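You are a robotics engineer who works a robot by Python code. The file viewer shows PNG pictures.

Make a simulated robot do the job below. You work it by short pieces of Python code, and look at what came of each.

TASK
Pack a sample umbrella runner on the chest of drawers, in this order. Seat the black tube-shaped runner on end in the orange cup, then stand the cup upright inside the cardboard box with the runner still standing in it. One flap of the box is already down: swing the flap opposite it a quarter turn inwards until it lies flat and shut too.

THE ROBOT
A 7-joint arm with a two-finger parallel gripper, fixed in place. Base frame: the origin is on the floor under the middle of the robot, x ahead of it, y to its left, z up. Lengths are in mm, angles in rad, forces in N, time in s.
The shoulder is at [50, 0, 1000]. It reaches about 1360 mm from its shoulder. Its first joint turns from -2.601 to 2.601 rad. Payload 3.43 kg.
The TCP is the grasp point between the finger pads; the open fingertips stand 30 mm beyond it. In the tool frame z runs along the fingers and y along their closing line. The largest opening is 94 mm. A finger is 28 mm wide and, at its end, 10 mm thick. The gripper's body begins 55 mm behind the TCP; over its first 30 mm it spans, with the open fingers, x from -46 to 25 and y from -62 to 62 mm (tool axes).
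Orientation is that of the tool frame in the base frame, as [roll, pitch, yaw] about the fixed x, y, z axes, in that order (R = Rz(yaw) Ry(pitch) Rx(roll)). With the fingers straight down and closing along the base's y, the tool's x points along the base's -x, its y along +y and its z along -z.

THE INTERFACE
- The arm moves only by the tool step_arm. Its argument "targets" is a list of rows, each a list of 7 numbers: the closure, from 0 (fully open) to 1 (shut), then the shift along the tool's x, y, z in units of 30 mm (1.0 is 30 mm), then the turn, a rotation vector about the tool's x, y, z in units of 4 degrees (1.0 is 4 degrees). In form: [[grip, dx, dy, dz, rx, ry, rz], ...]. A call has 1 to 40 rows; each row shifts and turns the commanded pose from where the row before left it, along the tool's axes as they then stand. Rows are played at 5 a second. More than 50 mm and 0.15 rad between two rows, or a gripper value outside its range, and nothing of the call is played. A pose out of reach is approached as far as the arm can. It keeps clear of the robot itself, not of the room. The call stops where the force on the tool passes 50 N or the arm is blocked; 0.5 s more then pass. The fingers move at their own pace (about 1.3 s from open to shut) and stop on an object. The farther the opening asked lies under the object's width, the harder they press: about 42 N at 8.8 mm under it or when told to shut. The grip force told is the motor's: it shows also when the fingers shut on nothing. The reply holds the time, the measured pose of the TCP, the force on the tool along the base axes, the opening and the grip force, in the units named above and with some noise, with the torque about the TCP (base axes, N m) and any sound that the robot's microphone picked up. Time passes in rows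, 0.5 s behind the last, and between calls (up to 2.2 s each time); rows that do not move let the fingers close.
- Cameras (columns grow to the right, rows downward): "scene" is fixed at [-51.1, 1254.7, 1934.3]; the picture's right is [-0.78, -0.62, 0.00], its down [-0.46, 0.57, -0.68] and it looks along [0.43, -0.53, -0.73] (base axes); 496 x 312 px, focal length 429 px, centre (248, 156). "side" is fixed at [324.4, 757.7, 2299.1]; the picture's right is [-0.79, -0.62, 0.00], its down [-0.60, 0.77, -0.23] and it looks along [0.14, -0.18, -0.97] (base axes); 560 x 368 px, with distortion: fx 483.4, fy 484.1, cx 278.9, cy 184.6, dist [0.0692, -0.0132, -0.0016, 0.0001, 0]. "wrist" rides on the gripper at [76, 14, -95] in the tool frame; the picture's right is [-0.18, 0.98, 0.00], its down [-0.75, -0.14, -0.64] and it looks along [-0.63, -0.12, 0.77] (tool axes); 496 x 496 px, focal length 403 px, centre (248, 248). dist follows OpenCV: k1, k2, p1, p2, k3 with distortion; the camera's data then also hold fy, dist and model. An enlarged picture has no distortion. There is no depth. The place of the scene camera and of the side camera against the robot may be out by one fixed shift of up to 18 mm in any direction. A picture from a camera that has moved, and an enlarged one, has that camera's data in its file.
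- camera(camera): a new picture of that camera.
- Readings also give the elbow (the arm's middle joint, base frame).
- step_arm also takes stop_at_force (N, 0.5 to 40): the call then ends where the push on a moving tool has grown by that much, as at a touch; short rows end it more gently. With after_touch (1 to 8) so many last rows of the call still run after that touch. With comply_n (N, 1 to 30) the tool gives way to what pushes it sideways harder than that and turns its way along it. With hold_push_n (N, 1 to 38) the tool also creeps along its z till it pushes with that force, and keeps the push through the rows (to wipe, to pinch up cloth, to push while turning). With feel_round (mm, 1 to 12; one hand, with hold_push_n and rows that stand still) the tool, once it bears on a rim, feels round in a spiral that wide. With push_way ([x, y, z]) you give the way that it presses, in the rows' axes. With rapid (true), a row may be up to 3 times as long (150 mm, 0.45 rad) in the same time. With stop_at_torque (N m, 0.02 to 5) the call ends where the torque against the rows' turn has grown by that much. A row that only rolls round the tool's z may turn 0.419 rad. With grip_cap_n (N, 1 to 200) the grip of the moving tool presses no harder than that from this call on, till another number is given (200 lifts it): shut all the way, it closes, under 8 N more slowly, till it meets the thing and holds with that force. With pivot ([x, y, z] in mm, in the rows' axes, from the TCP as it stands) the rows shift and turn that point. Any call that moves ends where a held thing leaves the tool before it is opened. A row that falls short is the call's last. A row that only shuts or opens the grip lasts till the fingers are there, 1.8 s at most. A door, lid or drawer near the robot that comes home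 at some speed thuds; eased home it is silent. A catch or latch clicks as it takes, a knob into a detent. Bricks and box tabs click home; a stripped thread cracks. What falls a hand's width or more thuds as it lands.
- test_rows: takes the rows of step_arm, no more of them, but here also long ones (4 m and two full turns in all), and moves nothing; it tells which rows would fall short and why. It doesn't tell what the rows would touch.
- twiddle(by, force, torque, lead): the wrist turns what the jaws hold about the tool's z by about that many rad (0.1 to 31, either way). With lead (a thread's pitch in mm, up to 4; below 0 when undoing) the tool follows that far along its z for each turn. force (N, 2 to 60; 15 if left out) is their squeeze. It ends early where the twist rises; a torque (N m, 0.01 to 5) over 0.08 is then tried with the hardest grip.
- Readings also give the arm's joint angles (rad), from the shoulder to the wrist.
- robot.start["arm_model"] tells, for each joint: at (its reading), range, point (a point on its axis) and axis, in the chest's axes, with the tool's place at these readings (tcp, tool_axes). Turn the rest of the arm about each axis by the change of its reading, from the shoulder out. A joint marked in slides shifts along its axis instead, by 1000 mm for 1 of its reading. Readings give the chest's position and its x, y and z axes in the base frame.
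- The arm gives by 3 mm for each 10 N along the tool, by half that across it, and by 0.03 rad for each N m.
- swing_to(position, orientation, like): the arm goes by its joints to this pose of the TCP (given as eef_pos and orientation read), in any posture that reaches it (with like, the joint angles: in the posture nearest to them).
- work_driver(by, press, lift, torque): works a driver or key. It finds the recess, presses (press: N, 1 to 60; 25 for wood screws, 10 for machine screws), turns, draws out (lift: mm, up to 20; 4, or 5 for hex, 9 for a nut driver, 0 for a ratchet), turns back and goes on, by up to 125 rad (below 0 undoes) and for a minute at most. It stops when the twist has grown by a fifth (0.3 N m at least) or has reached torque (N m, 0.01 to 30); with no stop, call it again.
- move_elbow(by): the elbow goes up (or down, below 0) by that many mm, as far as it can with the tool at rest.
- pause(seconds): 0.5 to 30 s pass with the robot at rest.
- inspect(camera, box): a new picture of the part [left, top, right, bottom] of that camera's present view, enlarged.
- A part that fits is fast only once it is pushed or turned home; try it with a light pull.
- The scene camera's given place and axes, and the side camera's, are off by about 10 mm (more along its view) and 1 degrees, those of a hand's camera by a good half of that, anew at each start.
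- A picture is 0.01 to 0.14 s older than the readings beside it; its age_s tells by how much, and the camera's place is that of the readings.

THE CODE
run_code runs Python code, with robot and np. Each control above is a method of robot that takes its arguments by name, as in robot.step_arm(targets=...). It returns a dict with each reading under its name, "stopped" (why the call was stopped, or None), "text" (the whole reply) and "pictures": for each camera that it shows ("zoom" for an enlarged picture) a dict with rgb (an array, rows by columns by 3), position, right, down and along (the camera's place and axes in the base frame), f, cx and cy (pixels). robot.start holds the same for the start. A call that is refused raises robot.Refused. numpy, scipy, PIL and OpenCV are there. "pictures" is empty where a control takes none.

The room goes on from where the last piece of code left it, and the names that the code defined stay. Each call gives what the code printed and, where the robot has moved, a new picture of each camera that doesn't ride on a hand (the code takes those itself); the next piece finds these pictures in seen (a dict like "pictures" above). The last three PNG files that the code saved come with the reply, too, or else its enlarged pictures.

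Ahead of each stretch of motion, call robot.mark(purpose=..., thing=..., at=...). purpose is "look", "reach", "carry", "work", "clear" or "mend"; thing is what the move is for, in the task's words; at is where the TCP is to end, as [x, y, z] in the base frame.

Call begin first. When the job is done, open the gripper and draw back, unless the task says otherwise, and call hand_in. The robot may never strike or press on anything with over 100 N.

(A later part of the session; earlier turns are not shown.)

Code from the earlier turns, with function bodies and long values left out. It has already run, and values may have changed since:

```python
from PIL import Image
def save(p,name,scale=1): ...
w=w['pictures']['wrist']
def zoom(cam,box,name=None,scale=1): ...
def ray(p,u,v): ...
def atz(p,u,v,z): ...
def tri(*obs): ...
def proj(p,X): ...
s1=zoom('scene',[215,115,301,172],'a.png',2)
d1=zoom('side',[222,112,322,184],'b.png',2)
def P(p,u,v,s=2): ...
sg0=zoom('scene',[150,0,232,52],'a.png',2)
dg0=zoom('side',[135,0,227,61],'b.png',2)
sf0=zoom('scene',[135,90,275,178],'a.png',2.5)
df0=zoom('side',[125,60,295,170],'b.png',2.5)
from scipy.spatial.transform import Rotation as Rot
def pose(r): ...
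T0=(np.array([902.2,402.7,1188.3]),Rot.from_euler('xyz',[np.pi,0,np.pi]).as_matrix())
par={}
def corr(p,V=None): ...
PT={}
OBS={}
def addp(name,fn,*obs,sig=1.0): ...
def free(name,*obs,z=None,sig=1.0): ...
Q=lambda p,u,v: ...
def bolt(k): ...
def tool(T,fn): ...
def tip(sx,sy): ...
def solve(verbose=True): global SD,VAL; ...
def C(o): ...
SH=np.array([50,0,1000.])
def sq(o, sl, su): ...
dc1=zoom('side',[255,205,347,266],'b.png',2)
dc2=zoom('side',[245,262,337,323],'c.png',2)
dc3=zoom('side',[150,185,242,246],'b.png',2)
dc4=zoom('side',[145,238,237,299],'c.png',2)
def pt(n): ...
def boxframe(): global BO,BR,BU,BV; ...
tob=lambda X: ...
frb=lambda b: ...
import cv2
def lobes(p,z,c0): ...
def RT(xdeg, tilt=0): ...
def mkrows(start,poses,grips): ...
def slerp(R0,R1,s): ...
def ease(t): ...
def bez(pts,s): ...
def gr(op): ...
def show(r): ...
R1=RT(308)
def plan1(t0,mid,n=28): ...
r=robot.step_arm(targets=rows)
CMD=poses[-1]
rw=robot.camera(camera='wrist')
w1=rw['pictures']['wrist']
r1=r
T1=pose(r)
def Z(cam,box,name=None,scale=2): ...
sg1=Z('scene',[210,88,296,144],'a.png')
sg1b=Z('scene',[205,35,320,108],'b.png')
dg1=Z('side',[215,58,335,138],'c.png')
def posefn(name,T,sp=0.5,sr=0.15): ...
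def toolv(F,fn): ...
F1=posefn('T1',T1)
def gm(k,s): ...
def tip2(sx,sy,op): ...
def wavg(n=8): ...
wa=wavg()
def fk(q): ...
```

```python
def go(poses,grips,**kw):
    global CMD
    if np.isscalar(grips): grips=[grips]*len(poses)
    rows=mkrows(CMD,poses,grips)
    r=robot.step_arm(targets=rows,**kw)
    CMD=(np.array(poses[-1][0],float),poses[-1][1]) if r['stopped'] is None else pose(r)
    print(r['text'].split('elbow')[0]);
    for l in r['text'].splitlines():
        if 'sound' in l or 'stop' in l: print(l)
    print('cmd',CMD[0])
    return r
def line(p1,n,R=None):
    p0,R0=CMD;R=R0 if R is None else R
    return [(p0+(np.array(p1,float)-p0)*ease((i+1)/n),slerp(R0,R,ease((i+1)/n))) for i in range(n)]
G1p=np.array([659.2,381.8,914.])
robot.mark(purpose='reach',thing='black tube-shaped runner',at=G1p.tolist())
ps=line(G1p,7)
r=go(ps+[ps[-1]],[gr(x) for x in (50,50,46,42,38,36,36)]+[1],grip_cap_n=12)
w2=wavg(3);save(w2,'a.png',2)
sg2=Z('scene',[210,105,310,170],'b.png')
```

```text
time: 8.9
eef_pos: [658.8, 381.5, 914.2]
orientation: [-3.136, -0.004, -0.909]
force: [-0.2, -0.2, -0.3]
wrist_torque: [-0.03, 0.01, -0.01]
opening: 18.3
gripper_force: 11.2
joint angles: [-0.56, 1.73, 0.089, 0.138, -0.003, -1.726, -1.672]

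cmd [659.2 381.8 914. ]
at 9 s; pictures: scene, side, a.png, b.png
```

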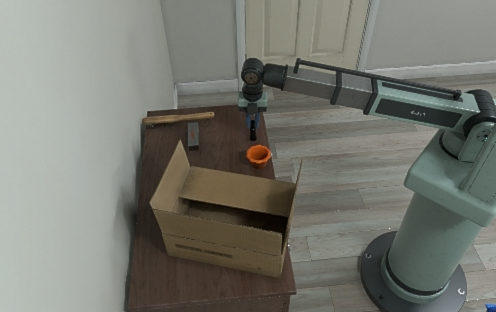

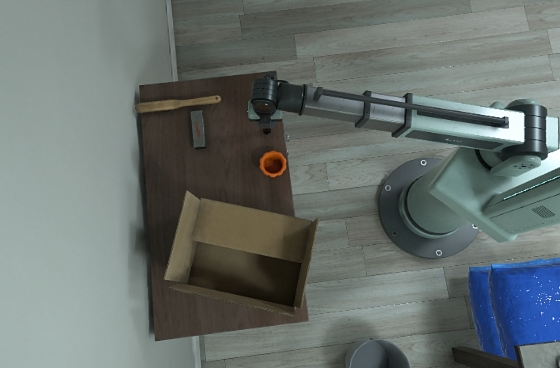

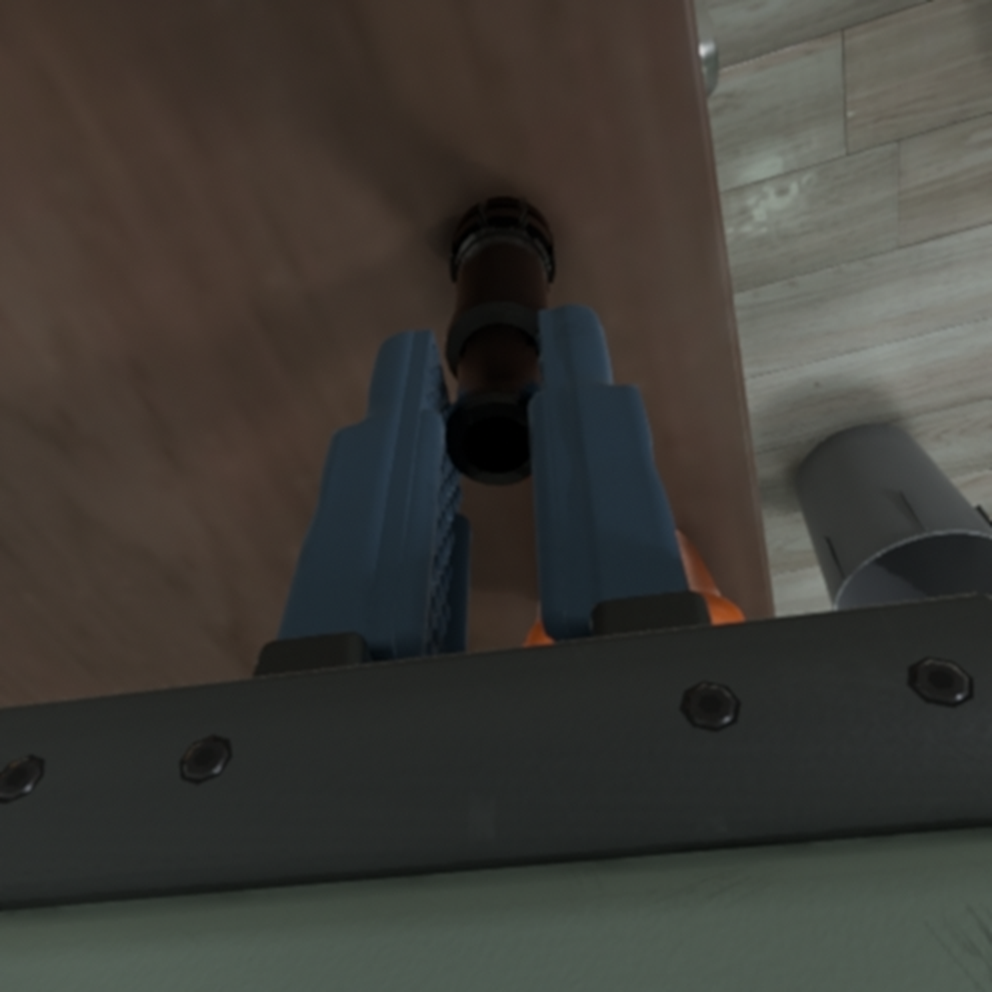

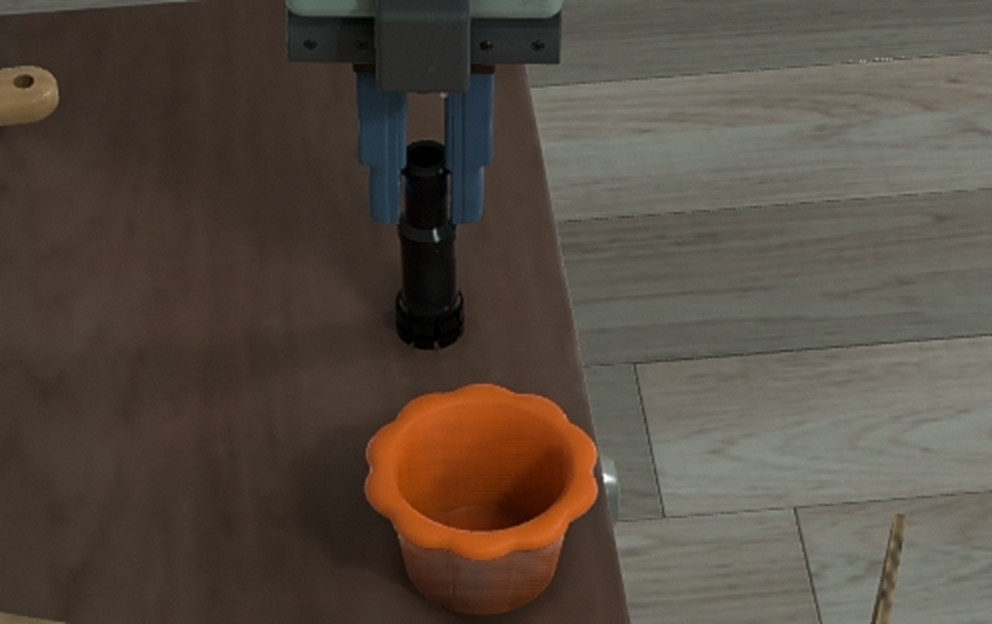

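```python
r2=r;T2=pose(r);F2=posefn('T2',T2,sp=0.8)
addp('I1',toolv(F2,gm('ga',-1)),P(sg2,310,44))
addp('I3',toolv(F2,gm('gb',1)),P(sg2,486,45))
addp('I4',toolv(F2,gm('ga',1)),P(sg2,538,45))
del PT['fF'],OBS['fF']
for k in 'xyz': del par['fF'+k]
solve(False);boxframe()
print(F1(VAL)[0],F2(VAL)[0],pt('rt'),VAL['zt'])
ct=tri(C(P(s1,502,425)),C(P(d1,570,530)));print(ct)
L=lobes(d1,ct[0][2],ct[0]);print(L[:5])
cup=np.array([*L[0],ct[0][2]])
def onaxis(o,c,off=0):
    O,d=ray(*C(o));h=d[:2]/np.linalg.norm(d[:2]);t=((c[:2]-O[:2])@h+off)/np.linalg.norm(d[:2]);return O+t*d
print('floor far edge',tri(C(P(s1,500,469)),C(P(d1,573,490))))
print(onaxis(P(s1,500,469),cup,26.5),onaxis(P(d1,573,490),cup,26.5))
print('bottom near edge',atz(*C(P(s1,503,591)),VAL['zt'])-cup)
print('rim near/far',onaxis(P(s1,500,530),cup,-41.3),onaxis(P(s1,500,328),cup,41.3))
print('rim inner near',onaxis(P(s1,500,496),cup,-31.5))
```

```text
[658.7 380.3 974. ] [660.6 381.7 915. ] [660.2 381.2 905.1] 818.3666626445445
(array([568.9, 464.9, 869.4]), [0.0027448305435396393, 0.0027448305435189137])
(array([569., 465.]), np.float64(39.94806226888894), np.float64(1.401307878844659), np.float64(-16.108621927880222), np.float64(0.3733079092403377))
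floor far edge (array([584.7, 445. , 822.8]), [0.5385958592623948, 0.5385958592622367])
[585.8 444.5 821.7] [585.  443.9 819.1]
bottom near edge [-14.2  17.  -51.1]
rim near/far [543.6 497.6 867.2] [595. 433. 870.]
rim inner near [549.7 489.9 871.6]
at 9 s; pictures: none, as the robot has not moved
```

```python
def by_arclen(fn,n,prof=ease):
    s=np.linspace(0,1,400);X=np.array([fn(t) for t in s]);l=np.r_[0,np.cumsum(np.linalg.norm(np.diff(X,axis=0),axis=1))]
    return [float(np.interp(prof((i+1)/n)*l[-1],l,s)) for i in range(n)],l[-1]
a=CMD[0].copy();b=np.array([567.9,465.4,927.])
def f(t):
    xy=a[:2]+(b[:2]-a[:2])*ease((t-0.06)/0.60)
    z=a[2]+(990-a[2])*np.sin(np.pi/2*min(t/0.45,1))+(b[2]-990)*(1-np.cos(np.pi/2*np.clip((t-0.48)/0.52,0,1)))
    return np.r_[xy,z]
ss,l=by_arclen(f,22);ps=[(f(s),R1) for s in ss]
for p,_ in ps: print(round(np.linalg.norm(p[:2]-b[:2]),1),round(p[2]-914+818.4,1),end=' | ')
robot.mark(purpose='carry',thing='black tube-shaped runner',at=[567.9,465.4,918])
r=go(ps,1)
w3=wavg(3);save(w3,'a.png',2)
sg3=Z('scene',[215,115,301,172],'b.png')
dg3=Z('side',[228,125,328,197],'c.png')
```

```text
123.8 819.8 | 123.8 823.6 | 123.8 829.8 | 123.6 838.0 | 121.1 847.6 | 115.4 857.6 | 106.9 867.0 | 96.1 875.5 | 83.5 882.7 | 69.6 888.4 | 54.8 892.3 | 39.7 894.3 | 24.7 894.4 | 10.3 892.8 | 0.0 885.2 | 0.0 872.4 | 0.0 861.0 | 0.0 851.0 | 0.0 842.8 | 0.0 836.6 | 0.0 832.8 | 0.0 831.4 | time: 13.7
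eef_pos: [567.5, 464.8, 926.5]
orientation: [-3.137, 0.003, -0.91]
force: [-0.6, -0.2, -0.1]
wrist_torque: [0.02, 0.0, 0.02]
opening: 18.3
gripper_force: 10.6
joint angles: [-0.73, 1.751, 0.08, 0.127, 0.003, -1.749, -1.503]

cmd [567.9 465.4 927. ]
at 14 s; pictures: scene, side, a.png, b.png, c.png
```

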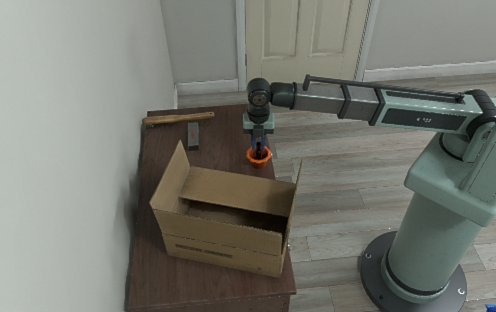

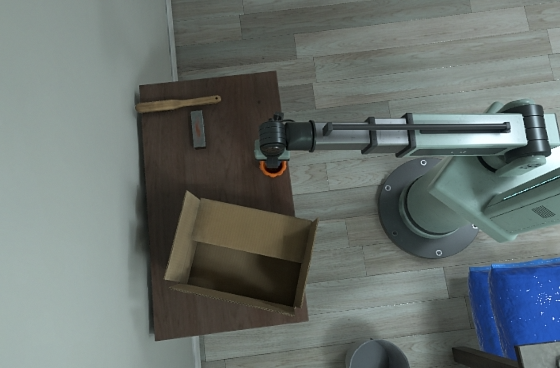

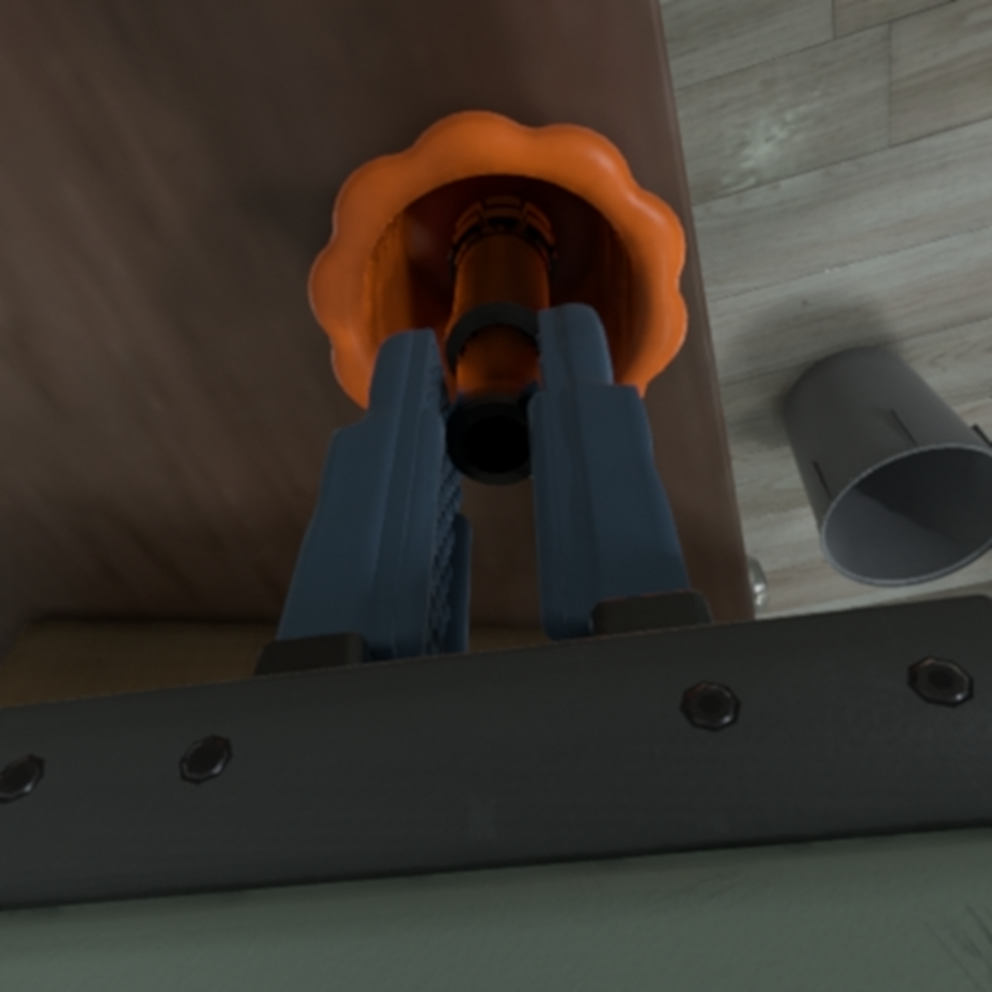

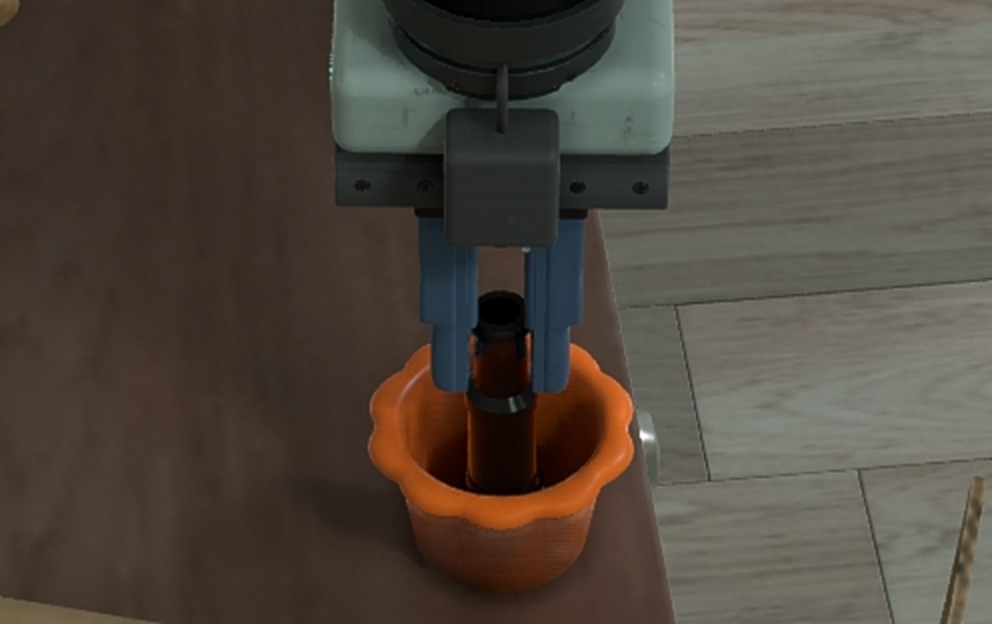

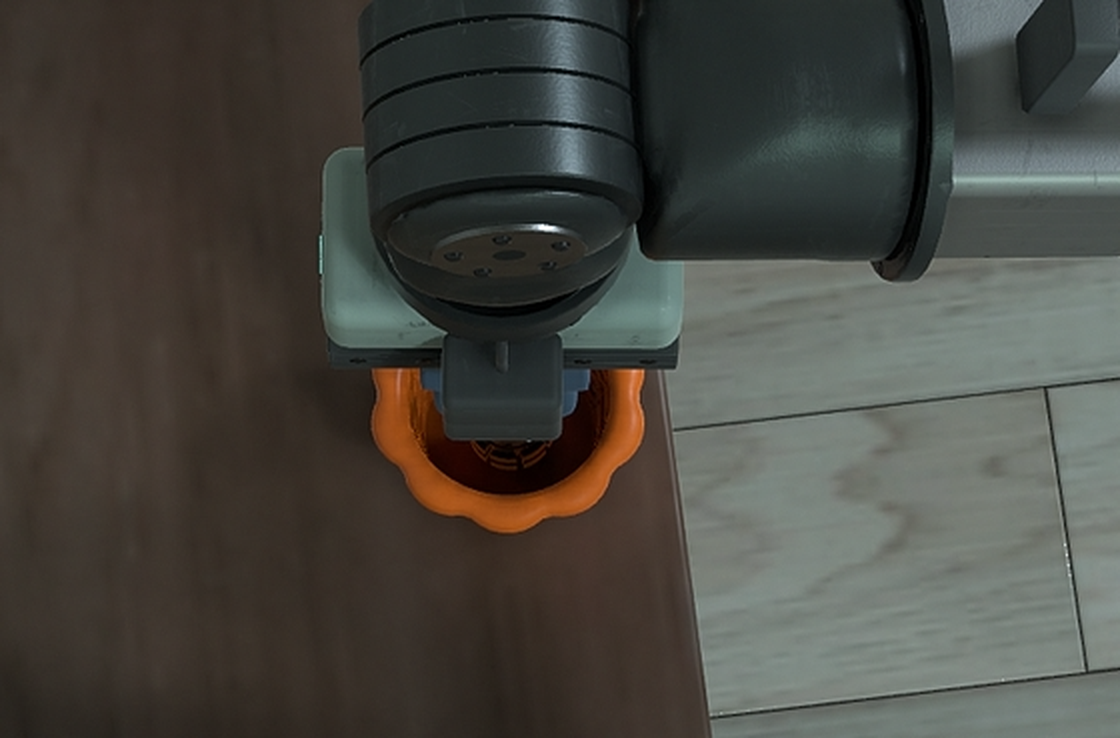

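```python
r3=r;T3=pose(r)
p0=CMD[0].copy()
zs=np.cumsum([2,2.5,2,1.5,1,1,1,1,1,1])
r=go([(p0-[0,0,d],R1) for d in zs],1,stop_at_force=1.5)
print(r['stopped'])
w4=wavg(3);save(w4,'a.png',2)
sg4=Z('scene',[215,115,301,172],'b.png')
```

```text
time: 15.5
eef_pos: [567.6, 464.8, 918.7]
orientation: [-3.137, 0.003, -0.91]
force: [0.4, -1.0, 1.0]
wrist_torque: [0.0, -0.02, -0.02]
opening: 18.3
gripper_force: 11.4
joint angles: [-0.731, 1.74, 0.08, 0.126, 0.003, -1.738, -1.501]

stopped in row 7: the force on the tool changed by as much as was asked; the commanded pose now lies on the row's line, as far along as the tool got
cmd [567.6 464.8 918.7]
stopped in row 7: the force on the tool changed by as much as was asked; the commanded pose now lies on the row's line, as far along as the tool got
at 16 s; pictures: scene, side, a.png, b.png
```

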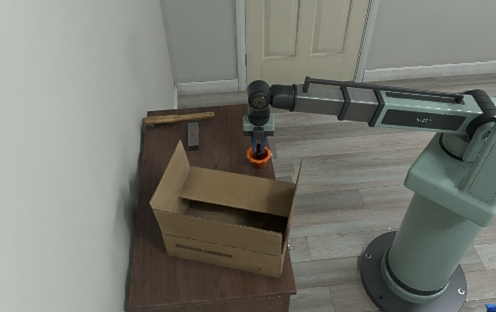

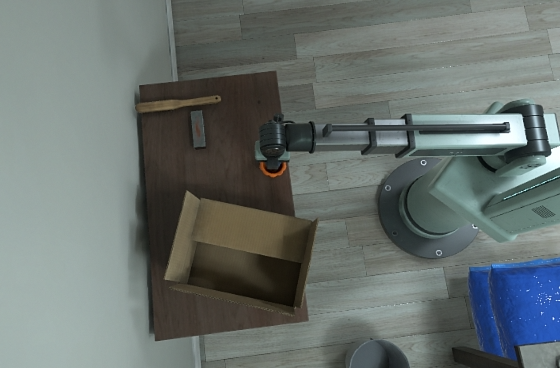

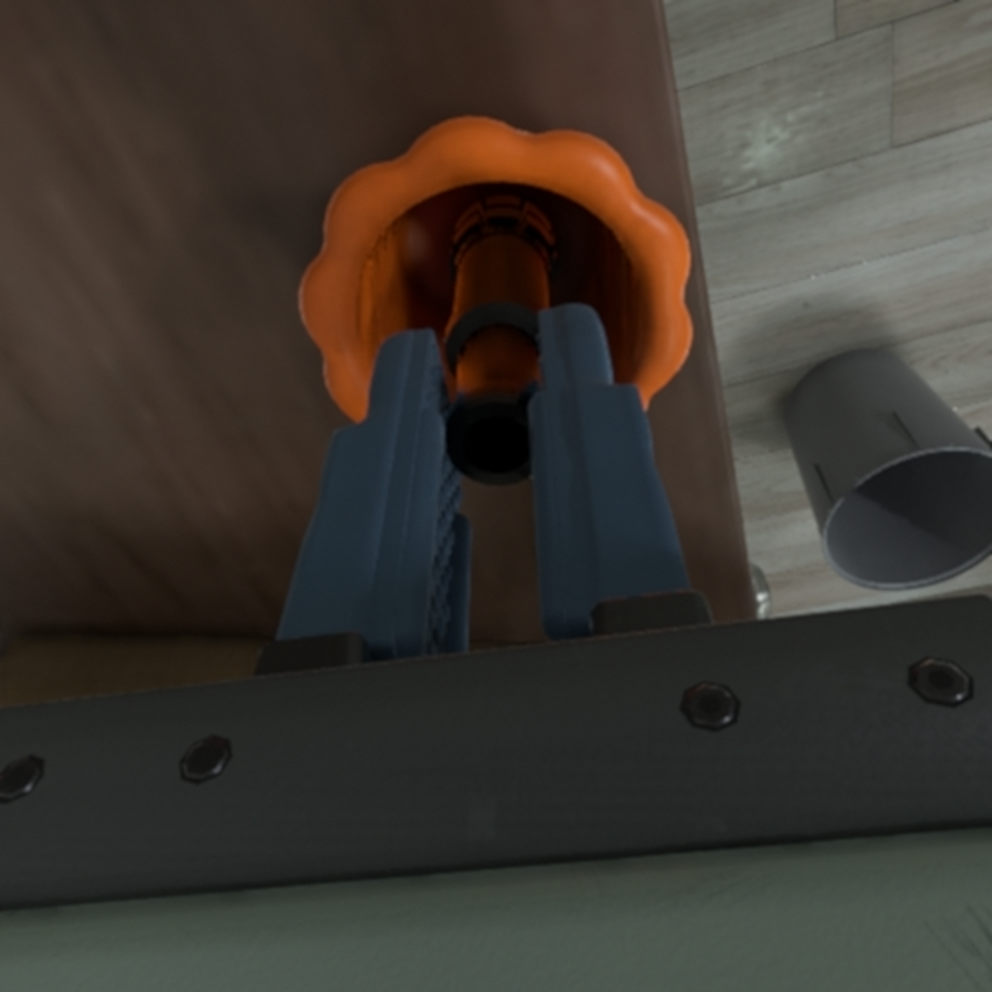

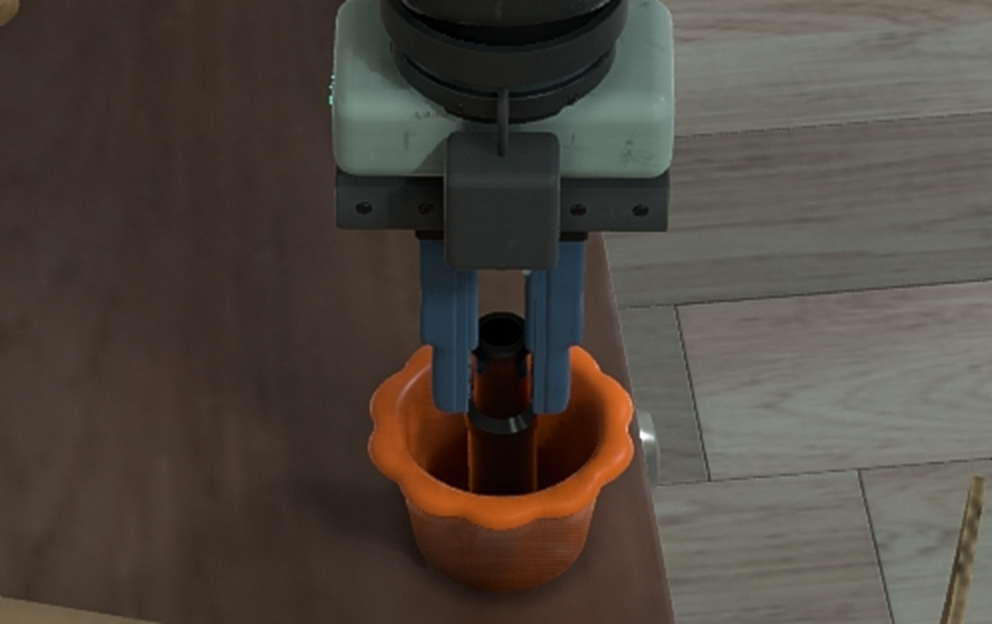

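```python
r4=r;T4=pose(r)
F3=posefn('T3',T3,sp=0.8);F4=posefn('T4',T4,sp=0.8)
addp('J1',toolv(F3,gm('ga',-1)),P(sg3,362,185),P(dg3,358,359))
addp('J2',toolv(F3,gm('gb',-1)),P(sg3,425,186))
addp('J3',toolv(F3,gm('gb',1)),P(sg3,578,187),P(dg3,583,361))
addp('J4',toolv(F3,gm('ga',1)),P(sg3,641,188),P(dg3,648,361))
solve(False);boxframe()
print(F3(VAL)[0],T3[0])
camA=np.array([[-0.1854,0.9827,0],[-0.7534,-0.1423,-0.642],[-0.6309,-0.1189,0.7667]]).T
def aabb(x0,x1,y0,y1,z0,z1): return (np.array([x0+x1,y0+y1,z0+z1])/2,np.eye(3),np.abs([x1-x0,y1-y0,z1-z0])/2)
camc=np.array([76,14,-95.])-camA[:,2]*15
camh=np.array([14,14,14.])
def hand(op):
    h=op/2;B={}
    for s in (1,-1):
        B[f'tip{s}']=aabb(-14,14,s*h,s*(h+11),5,30)
        B[f'fin{s}']=aabb(-16,16,s*(h-1),s*(h+15.5),-70,5)
    B['body']=aabb(-25,25,-47,47,-73,-55);B['green']=aabb(-26,26,-48,48,-105,-73)
    B['back']=aabb(-46,-25,-15,15,-95,-55);B['flange']=aabb(-32,32,-32,32,-165,-105)
    B['cam']=(camc,camA,camh)
    return B
def arm(T,op):
    p,R=T;B={k:(p+R@c,R@A_,h) for k,(c,A_,h) in hand(op).items()}
    W=p-R[:,2]*200;d=W-SH;Ln=np.linalg.norm(d);a=d/Ln;l=np.cross([0,0,1],a);l/=np.linalg.norm(l);M=np.array([a,l,np.cross(a,l)]).T
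    q3=(Ln-500-52)/2
    B['tube3']=(SH+a*(380+q3+Ln-100)/2,M,np.array([(Ln-100-380-q3)/2,30,30]))
    B['tube2']=(SH+a*(380+q3)/2,M,np.array([(380+q3)/2,39,39]))
    B['roll']=(W-a*68,M,np.array([36,40,40.]))
    k=np.cross(R[:,2],a);k/=np.linalg.norm(k)
    B['wrist']=(W,np.array([a,k,np.cross(a,k)]).T,np.array([36,46,36.]))
    return B
SG=np.array([[i,j,k] for i in(-1,1) for j in(-1,1) for k in(-1,1)])
ED=[(i,j) for i in range(8) for j in range(i) if abs(SG[i]-SG[j]).sum()==2]
def overlay(p,B,name,scale=2,gain=1.0):
    im=cv2.resize(np.clip(np.asarray(p['rgb'])*gain,0,255).astype(np.uint8),None,fx=scale,fy=scale,interpolation=cv2.INTER_CUBIC);q=corr(p)
    for c,A_,h in B.values():
        U=[(proj(q,c+A_@(s*h))+.5)*scale-.5 for s in SG]
        for i,j in ED: cv2.line(im,tuple(int(x) for x in U[i]),tuple(int(x) for x in U[j]),(255,255,0),1,cv2.LINE_AA)
    Image.fromarray(im).save(name)
tl=lambda X:T0[1].T@(X-T0[0])
for a_,b_ in [((697,68),(838,400)),((610,85),(738,448)),((593,126),(700,440)),((561,45),(654,330))]:
    X=tri(C(P(sg0,*a_)),C(P(dg0,*b_)));print(tl(X[0]),X[1],camA.T@(tl(X[0])-[76,14,-95]))
overlay(sg0,arm(T0,94),'a.png');overlay(dg0,arm(T0,94),'b.png');overlay(sg1b,arm(F1(VAL),50),'c.png')
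```

```text
code7:87: RuntimeWarning: invalid value encountered in sqrt
  VAL=dict(zip(names,S.x));SD=dict(zip(names,np.sqrt(np.diag(np.linalg.pinv(S.jac.T@S.jac)))))
[568.9 464.7 926.9] [567.5 464.8 926.5]
[ 103.    10.9 -112.6] [0.08363849830518068, 0.08363849830511476] [ -8.   -8.6 -30.2]
[  94.4   30.7 -113.5] [1.0258988906119093, 1.0258988906124582] [ 13.   -4.4 -27.8]
[ 81.1  27.5 -97.4] [0.6159665733094375, 0.6159665733096156] [12.3 -4.2 -6.7]
[  66.2   20.5 -110.9] [0.017160271990762175, 0.017160271990708565] [ 8.2 16.7 -6.8]
at 16 s; pictures: a.png, b.png, c.png
```

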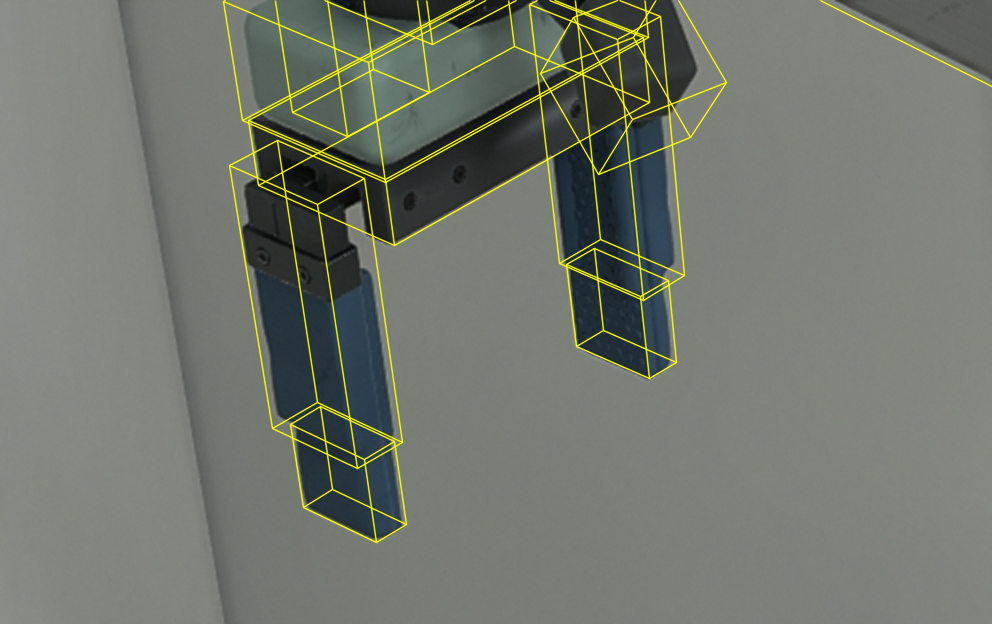

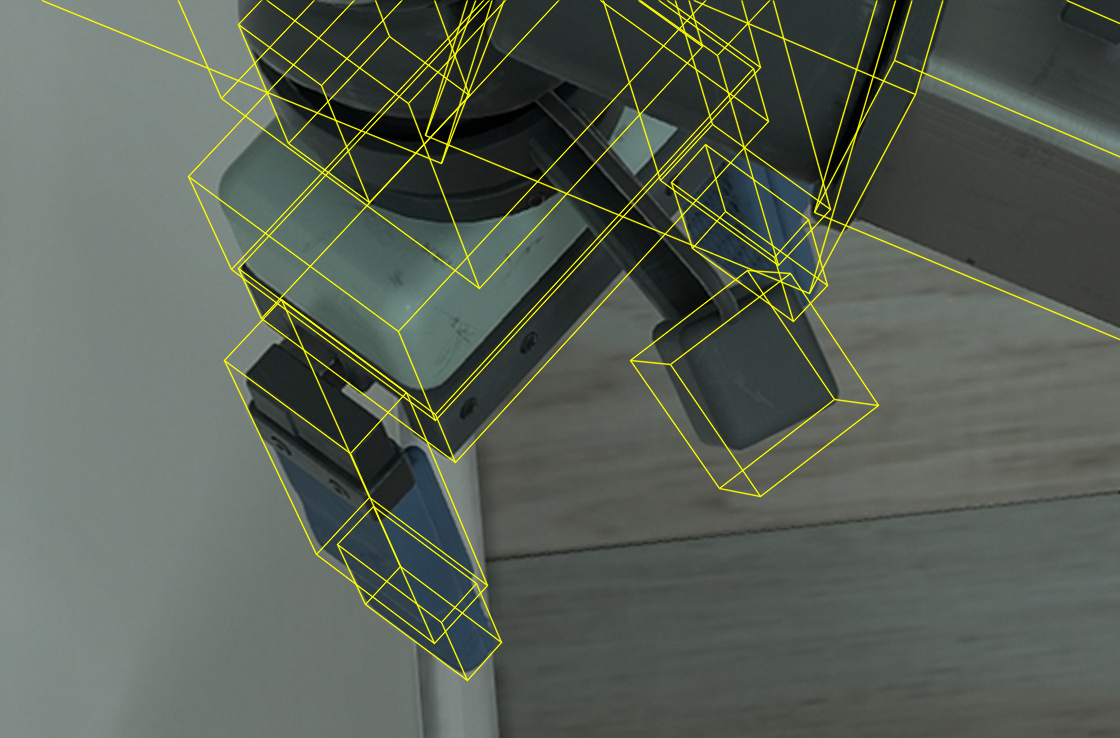

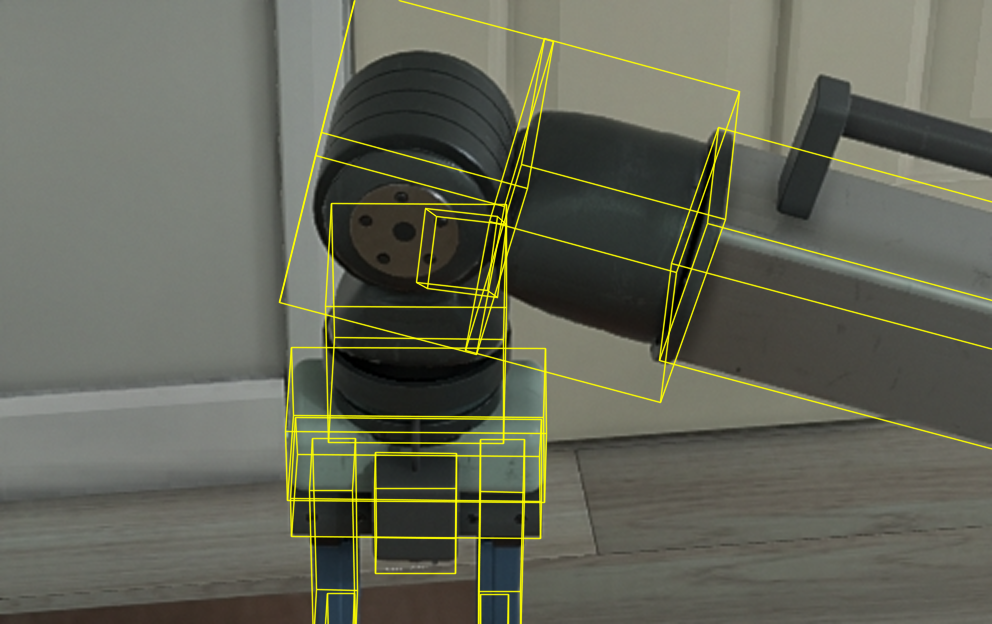

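```python
camc=np.array([76,14,-95.])+camA@[1,3,-16];camh=np.array([14,14,15.])
for n in 'hA hB2 eA hC bC bD fA fB fC fD2 fE2'.split(): print(n,tob(pt(n)))
print('edge',tob(atz(*C(P(dc1,585,707)),939)),tob(atz(*C(P(dc3,492,660)),939)),'inner hinge',tob(atz(*C(P(dc4,414,549)),936)),tob(atz(*C(P(dc2,603,555)),936)))
print('floor',tob(atz(*C(P(dc4,637,45)),821.5)),tob(atz(*C(P(dc4,512,557)),821.5)),tob(atz(*C(P(dc2,586,540)),821.5)))
print(tob(SH),np.degrees(np.arctan2(BU[1],BU[0])),VAL['zt'])
ct=tri(C(P(s1,502,425)),C(P(d1,570,530)));print(ct)
L=lobes(d1,ct[0][2],ct[0]);cup=np.array([*L[0],ct[0][2]]);print(cup)
# box base corner seen by the wrist camera
print('wrist: box foot',tob(atz(*C(P(w4,28,632)),VAL['zt'])),tob(atz(*C(P(w4,270,638)),VAL['zt'])),tob(atz(*C(P(w3,500,628)),VAL['zt'])))
```

```text
hA [320.4   1.5 936.4]
hB2 [  0.    0.  936.9]
eA [318.4 122.7 939.3]
hC [ -4.  245.6 933.1]
bC [ -4.3 243.7 818. ]
bD [322.5 244.8 818. ]
fA [ 337.6    9.1 1053.7]
fB [ 335.   240.1 1055.1]
fC [ 317.   257.9 1058.4]
fD2 [  -2.   259.5 1057.6]
fE2 [ -12.     7.1 1053.2]
edge [ -1.2 122.1 939. ] [318.8 123.5 939. ] inner hinge [319.8 245.5 936. ] [ -2.2 242.7 936. ]
floor [319.8 116.4 821.5] [318.9 244.5 821.5] [ -1.6 242.1 821.5]
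[-524.6 -347.5 1000. ] 26.038146243495063 817.9927572174926
(array([568.4, 465.1, 869.1]), [0.004340611818502001, 0.004340611818565168])
[568.5 465.2 869.1]
wrist: box foot [319.1   2.5 818. ] [227.5   3.5 818. ] [142.1   5.9 818. ]
at 16 s; pictures: none, as the robot has not moved
```

```python
def quad(a,b,c,d,step=6):
    a,b,c,d=map(np.array,(a,b,c,d));n=int(np.linalg.norm(b-a)/step)+2;m=int(np.linalg.norm(d-a)/step)+2
    s,t=np.meshgrid(np.linspace(0,1,n),np.linspace(0,1,m));s=s.reshape(-1,1);t=t.reshape(-1,1)
    X=(a*(1-s)+b*s)*(1-t)+(d*(1-s)+c*s)*t
    return BO+X@BR
ENV=dict(
 shut=np.r_[quad([0,0,938],[320,0,938],[320,123.3,939.5],[0,123,939.5]),quad([0,120,935],[320,120,935],[320,123.3,935],[0,123,935])],
 near=np.r_[quad([-1,7,935],[-1,239,935],[-10.5,239,1054],[-10.5,7,1054])],
 far=np.r_[quad([319,8,935],[319,240,935],[334,240,1055],[335,8,1055]),quad([319,100,821],[319,243,821],[319,243,935],[319,100,935])],
 long=np.r_[quad([0,243,935],[318,243,935],[318,256,1058],[0,256,1058]),quad([0,242.5,821],[318,243,821],[318,243,935],[0,242.5,935])])
def sd(X,b):
    c,A_,h=b;q=np.abs((X-c)@A_)-h
    return (np.linalg.norm(np.maximum(q,0),axis=1)+np.minimum(q.max(1),0)).min()
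def cyl(X,c,r,z0,z1):
    q=np.c_[np.linalg.norm(X[:,:2]-c[:2],axis=1)-r,np.abs(X[:,2]-c[2]-(z0+z1)/2)-(z1-z0)/2]
    return (np.linalg.norm(np.maximum(q,0),axis=1)+np.minimum(q.max(1),0)).min()
def clear(T,op,cupc=None,env=None):
    env=env or ENV;B=arm(T,op);o={}
    for e,X in env.items():
        for k,b in B.items(): o[k+'/'+e]=sd(X,b)
        if cupc is not None: o['cup/'+e]=min(cyl(X,cupc,41.5,-6,4),cyl(X,cupc,33,-51,0),cyl(X,cupc,10,0,41))
    return o
def worst(o,n=6): return ', '.join(f'{k} {v:.1f}' for k,v in sorted(o.items(),key=lambda kv:kv[1])[:n])
BA=np.degrees(np.arctan2(BU[1],BU[0]))
def cuppose(c,xdeg,th,d,ox=0):
    R=RT(xdeg,th);return np.array(c)-R@[ox,0,d],R
from scipy.optimize import minimize
ZR=869.1+3.5
for d in (16,20,22):
    def cost(x,rep=False):
        u,v,psi,th=x;c=frb([u,v,ZR]);o=clear(cuppose(c,BA-90+psi,th,d),90,c)
        if rep: return o
        a=np.array(list(o.values()));return np.log(np.exp(-a/0.7).sum())*0.7
    for x0 in ([245,178,10,17],[245,150,3,7]):
        S=minimize(cost,x0,method='Nelder-Mead',options=dict(maxfev=300,xatol=.1,fatol=.02,initial_simplex=np.array(x0)+np.r_[np.zeros((1,4)),np.eye(4)*3]))
        print(d,S.x,worst(cost(S.x,True),7))
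```

```text
16 [249.2 179.1   0.1  16.9] tube3/near 8.6, cam/shut 8.9, body/shut 9.0, fin-1/far 9.2, green/shut 11.9, tip-1/far 13.7, fin1/shut 18.0
16 [247.9 151.4   0.    6.6] body/shut 1.3, tube3/near 2.3, fin-1/shut 4.2, fin1/shut 4.3, fin-1/far 10.6, tip-1/far 15.1, green/shut 18.7
20 [247.9 182.5   0.1  18.2] tube3/near 9.8, cam/shut 10.0, body/shut 10.4, fin-1/far 10.5, green/shut 14.4, tip-1/far 15.0, cup/long 18.9
20 [252.5 154.3   0.1   7.7] body/shut 4.5, tube3/near 5.3, fin1/shut 5.8, fin-1/shut 5.8, fin-1/far 6.0, tip-1/far 10.5, body/far 20.5
22 [247.5 183.8   0.1  18.7] tube3/near 10.4, cam/shut 10.8, body/shut 10.9, fin-1/far 11.0, tip-1/far 15.5, green/shut 15.7, cup/long 17.5
22 [251.3 156.9   0.    9. ] body/shut 5.7, tube3/near 6.3, fin-1/shut 6.8, fin1/shut 6.8, fin-1/far 7.1, tip-1/far 11.6, body/far 21.8
at 16 s; pictures: none, as the robot has not moved
```

```python
CMD=(np.array([567.9,465.4,918.7]),R1)
OFF=np.array([1.0,-0.6,0])   # fitted minus commanded
TH=18.3;DG=20.5
Gc=cuppose(cup-OFF,308,TH,DG)
k0=CMD[0]+R1@[0,0,DG];k1=cup-OFF
n=13;ps=[]
for i in range(n):
    t=(i+1)/n
    k=k0+(k1-k0)*ease((t-0.35)/0.65)
    ps.append(cuppose(k,308,TH*ease(t/0.85),DG))
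print([round((p+R@[14,0,30])[2],1) for p,R in ps])
t=robot.test_rows(targets=mkrows(CMD,ps+[cuppose(frb([248,183,1020]),BA-90,TH,DG),cuppose(frb([248,183,ZR]),BA-90,TH,DG)],[0]*15))['text'];print(t)
assert 'every row' in t
robot.mark(purpose='clear',thing='black tube-shaped runner',at=CMD[0].tolist())
r=go([CMD],gr(45))
robot.mark(purpose='reach',thing='orange cup',at=Gc[0].tolist())
r=go(ps,0)
w5=wavg(3);save(w5,'a.png',2)
sg5=Z('scene',[215,115,301,172],'b.png')
dg5=Z('side',[228,125,328,197],'c.png')
```

```text
[np.float64(888.6), np.float64(888.3), np.float64(887.9), np.float64(887.4), np.float64(886.6), np.float64(884.1), np.float64(879.9), np.float64(874.8), np.float64(869.4), np.float64(864.2), np.float64(859.8), np.float64(856.8), np.float64(855.7)]
every row is in reach
time: 16.3
eef_pos: [567.6, 464.8, 918.7]
orientation: [-3.137, 0.003, -0.91]
force: [0.0, 0.9, 0.4]
mean force: [-0.05, 0.06, 0.18]
wrist_torque: [0.0, -0.02, -0.05]
opening: 45.0
gripper_force: 0.0
joint angles: [-0.731, 1.74, 0.08, 0.126, 0.003, -1.738, -1.501]

cmd [567.9 465.4 918.7]
time: 19.3
eef_pos: [571.5, 459.9, 888.7]
orientation: [3.141, 0.316, -0.91]
force: [0.1, 1.2, -0.2]
wrist_torque: [0.02, 0.02, 0.0]
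opening: 93.6
gripper_force: 0.1
joint angles: [-0.634, 1.682, 0.077, 0.122, 0.318, -1.688, -1.562]

cmd [571.4 460.7 888.5]
at 19 s; pictures: scene, side, a.png, b.png, c.png
```

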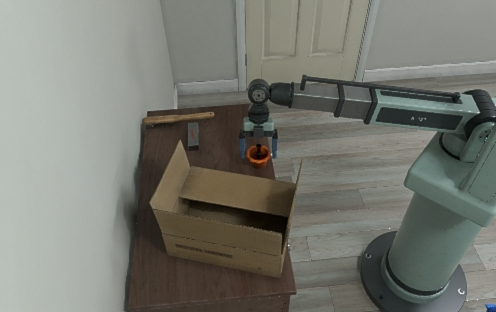

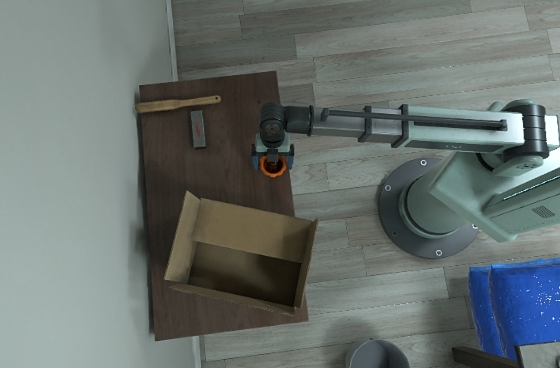

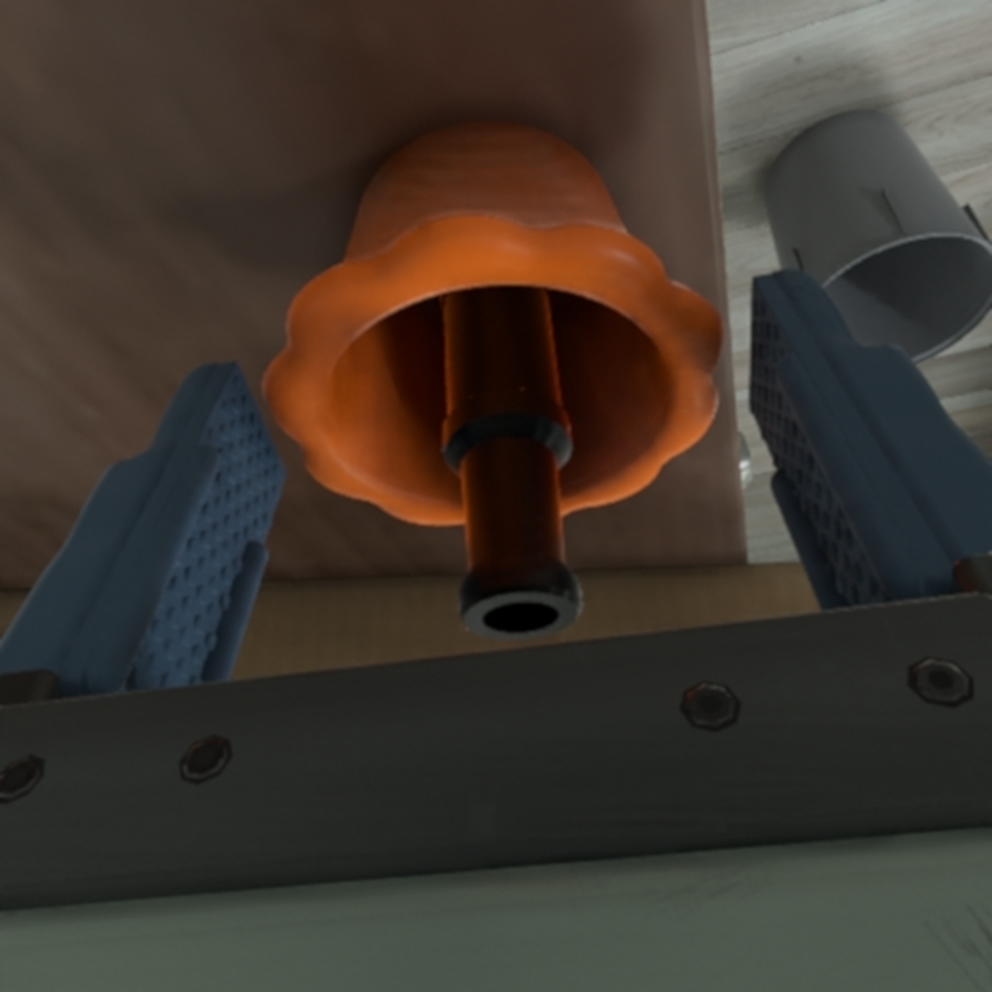

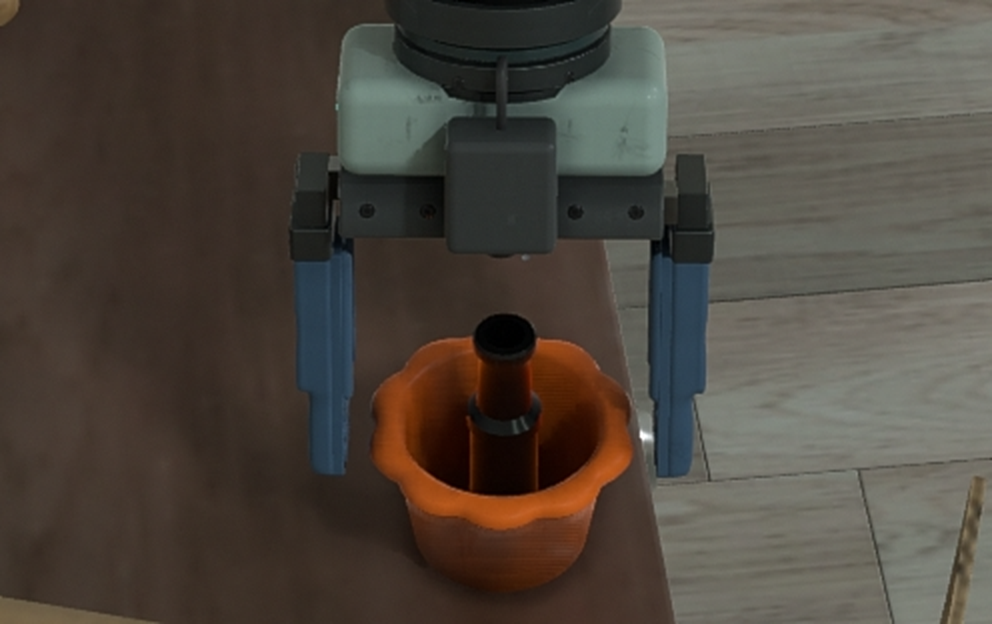

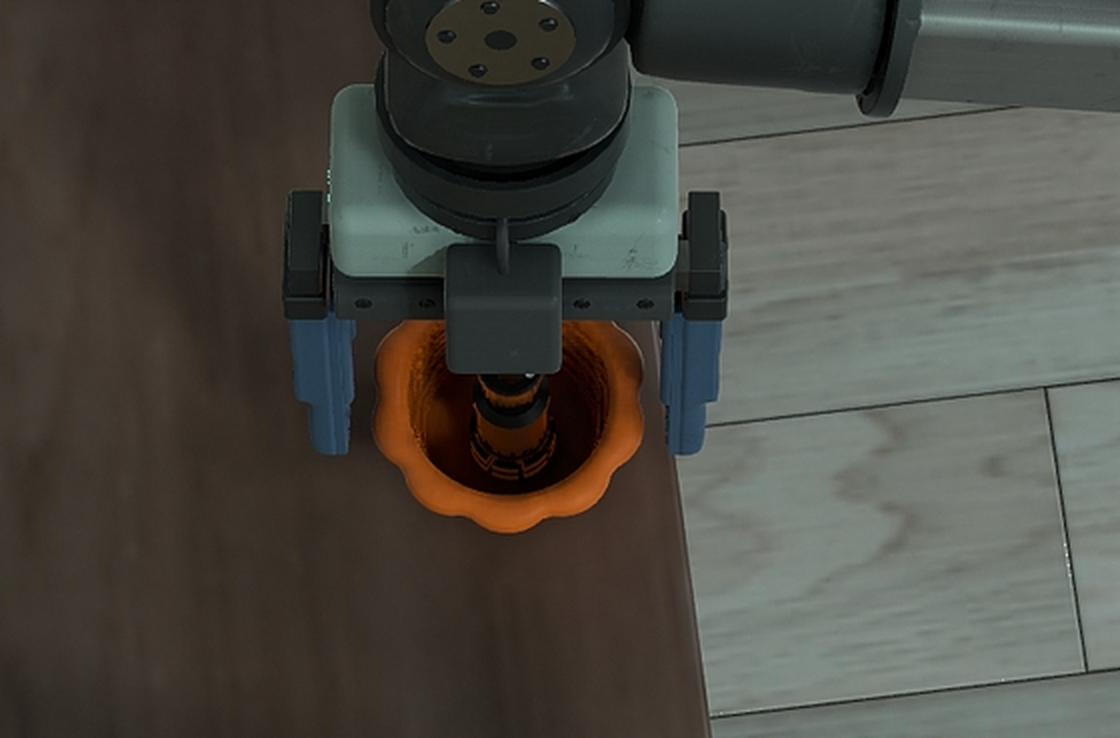

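```python
r5=r;T5=pose(r);F5=posefn('T5',T5,sp=0.8)
addp('K1',toolv(F5,gm('ga',-1)),P(sg5,367,210),P(dg5,364,303))
addp('K2',toolv(F5,gm('gb',-1)),P(sg5,428,211),P(dg5,427,303))
addp('K3',toolv(F5,gm('gb',1)),P(sg5,575,212),P(dg5,582,303))
addp('K4',toolv(F5,gm('ga',1)),P(sg5,636,212),P(dg5,645,303))
addp('v--',toolv(F5,tip2(-1,-1,94)),P(sg5,345,474),P(dg5,348,454),P(w5,285,468))
addp('v-+',toolv(F5,tip2(-1,1,94)),P(sg5,657,477),P(dg5,668,455),P(w5,750,408))
addp('v+-',toolv(F5,tip2(1,-1,94)),P(w5,235,362))
addp('v++',toolv(F5,tip2(1,1,94)),P(w5,752,277))
solve(False)
T=F5(VAL);print(T[0],T[0]-CMD[0])
ct=tri(C(P(s1,502,425)),C(P(d1,570,530)));print(ct,T[1].T@(ct[0]-T[0]))
def dots(p,Xs,name,scale=2,gain=1):
    im=cv2.resize(np.clip(np.asarray(p['rgb'])*gain,0,255).astype(np.uint8),None,fx=scale,fy=scale,interpolation=cv2.INTER_CUBIC);q=corr(p)
    for X in Xs:
        U=(proj(q,X)+.5)*scale-.5;cv2.circle(im,(int(round(U[0])),int(round(U[1]))),2,(0,255,0),-1)
    Image.fromarray(im).save(name)
lob=[ct[0]+41.4*np.array([np.cos(a),np.sin(a),0]) for a in np.radians(-16.1+36*np.arange(10))]
dots(w5,lob,'a.png');dots(sg5,lob,'b.png')
print([tob(atz(*C(P(w5,*q)),818)) for q in ((10,590),(400,575),(745,563))])
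```

```text
[573.  460.1 887.7] [ 1.6 -0.6 -0.8]
(array([568.9, 465. , 868.8]), [0.007161040373997651, 0.007161040373989681]) [-0.2  0.3 20. ]
[array([318.9,   5.7, 818. ]), array([174.2,   4.4, 818. ]), array([ 39.2,   4.3, 818. ])]
at 19 s; pictures: a.png, b.png
```

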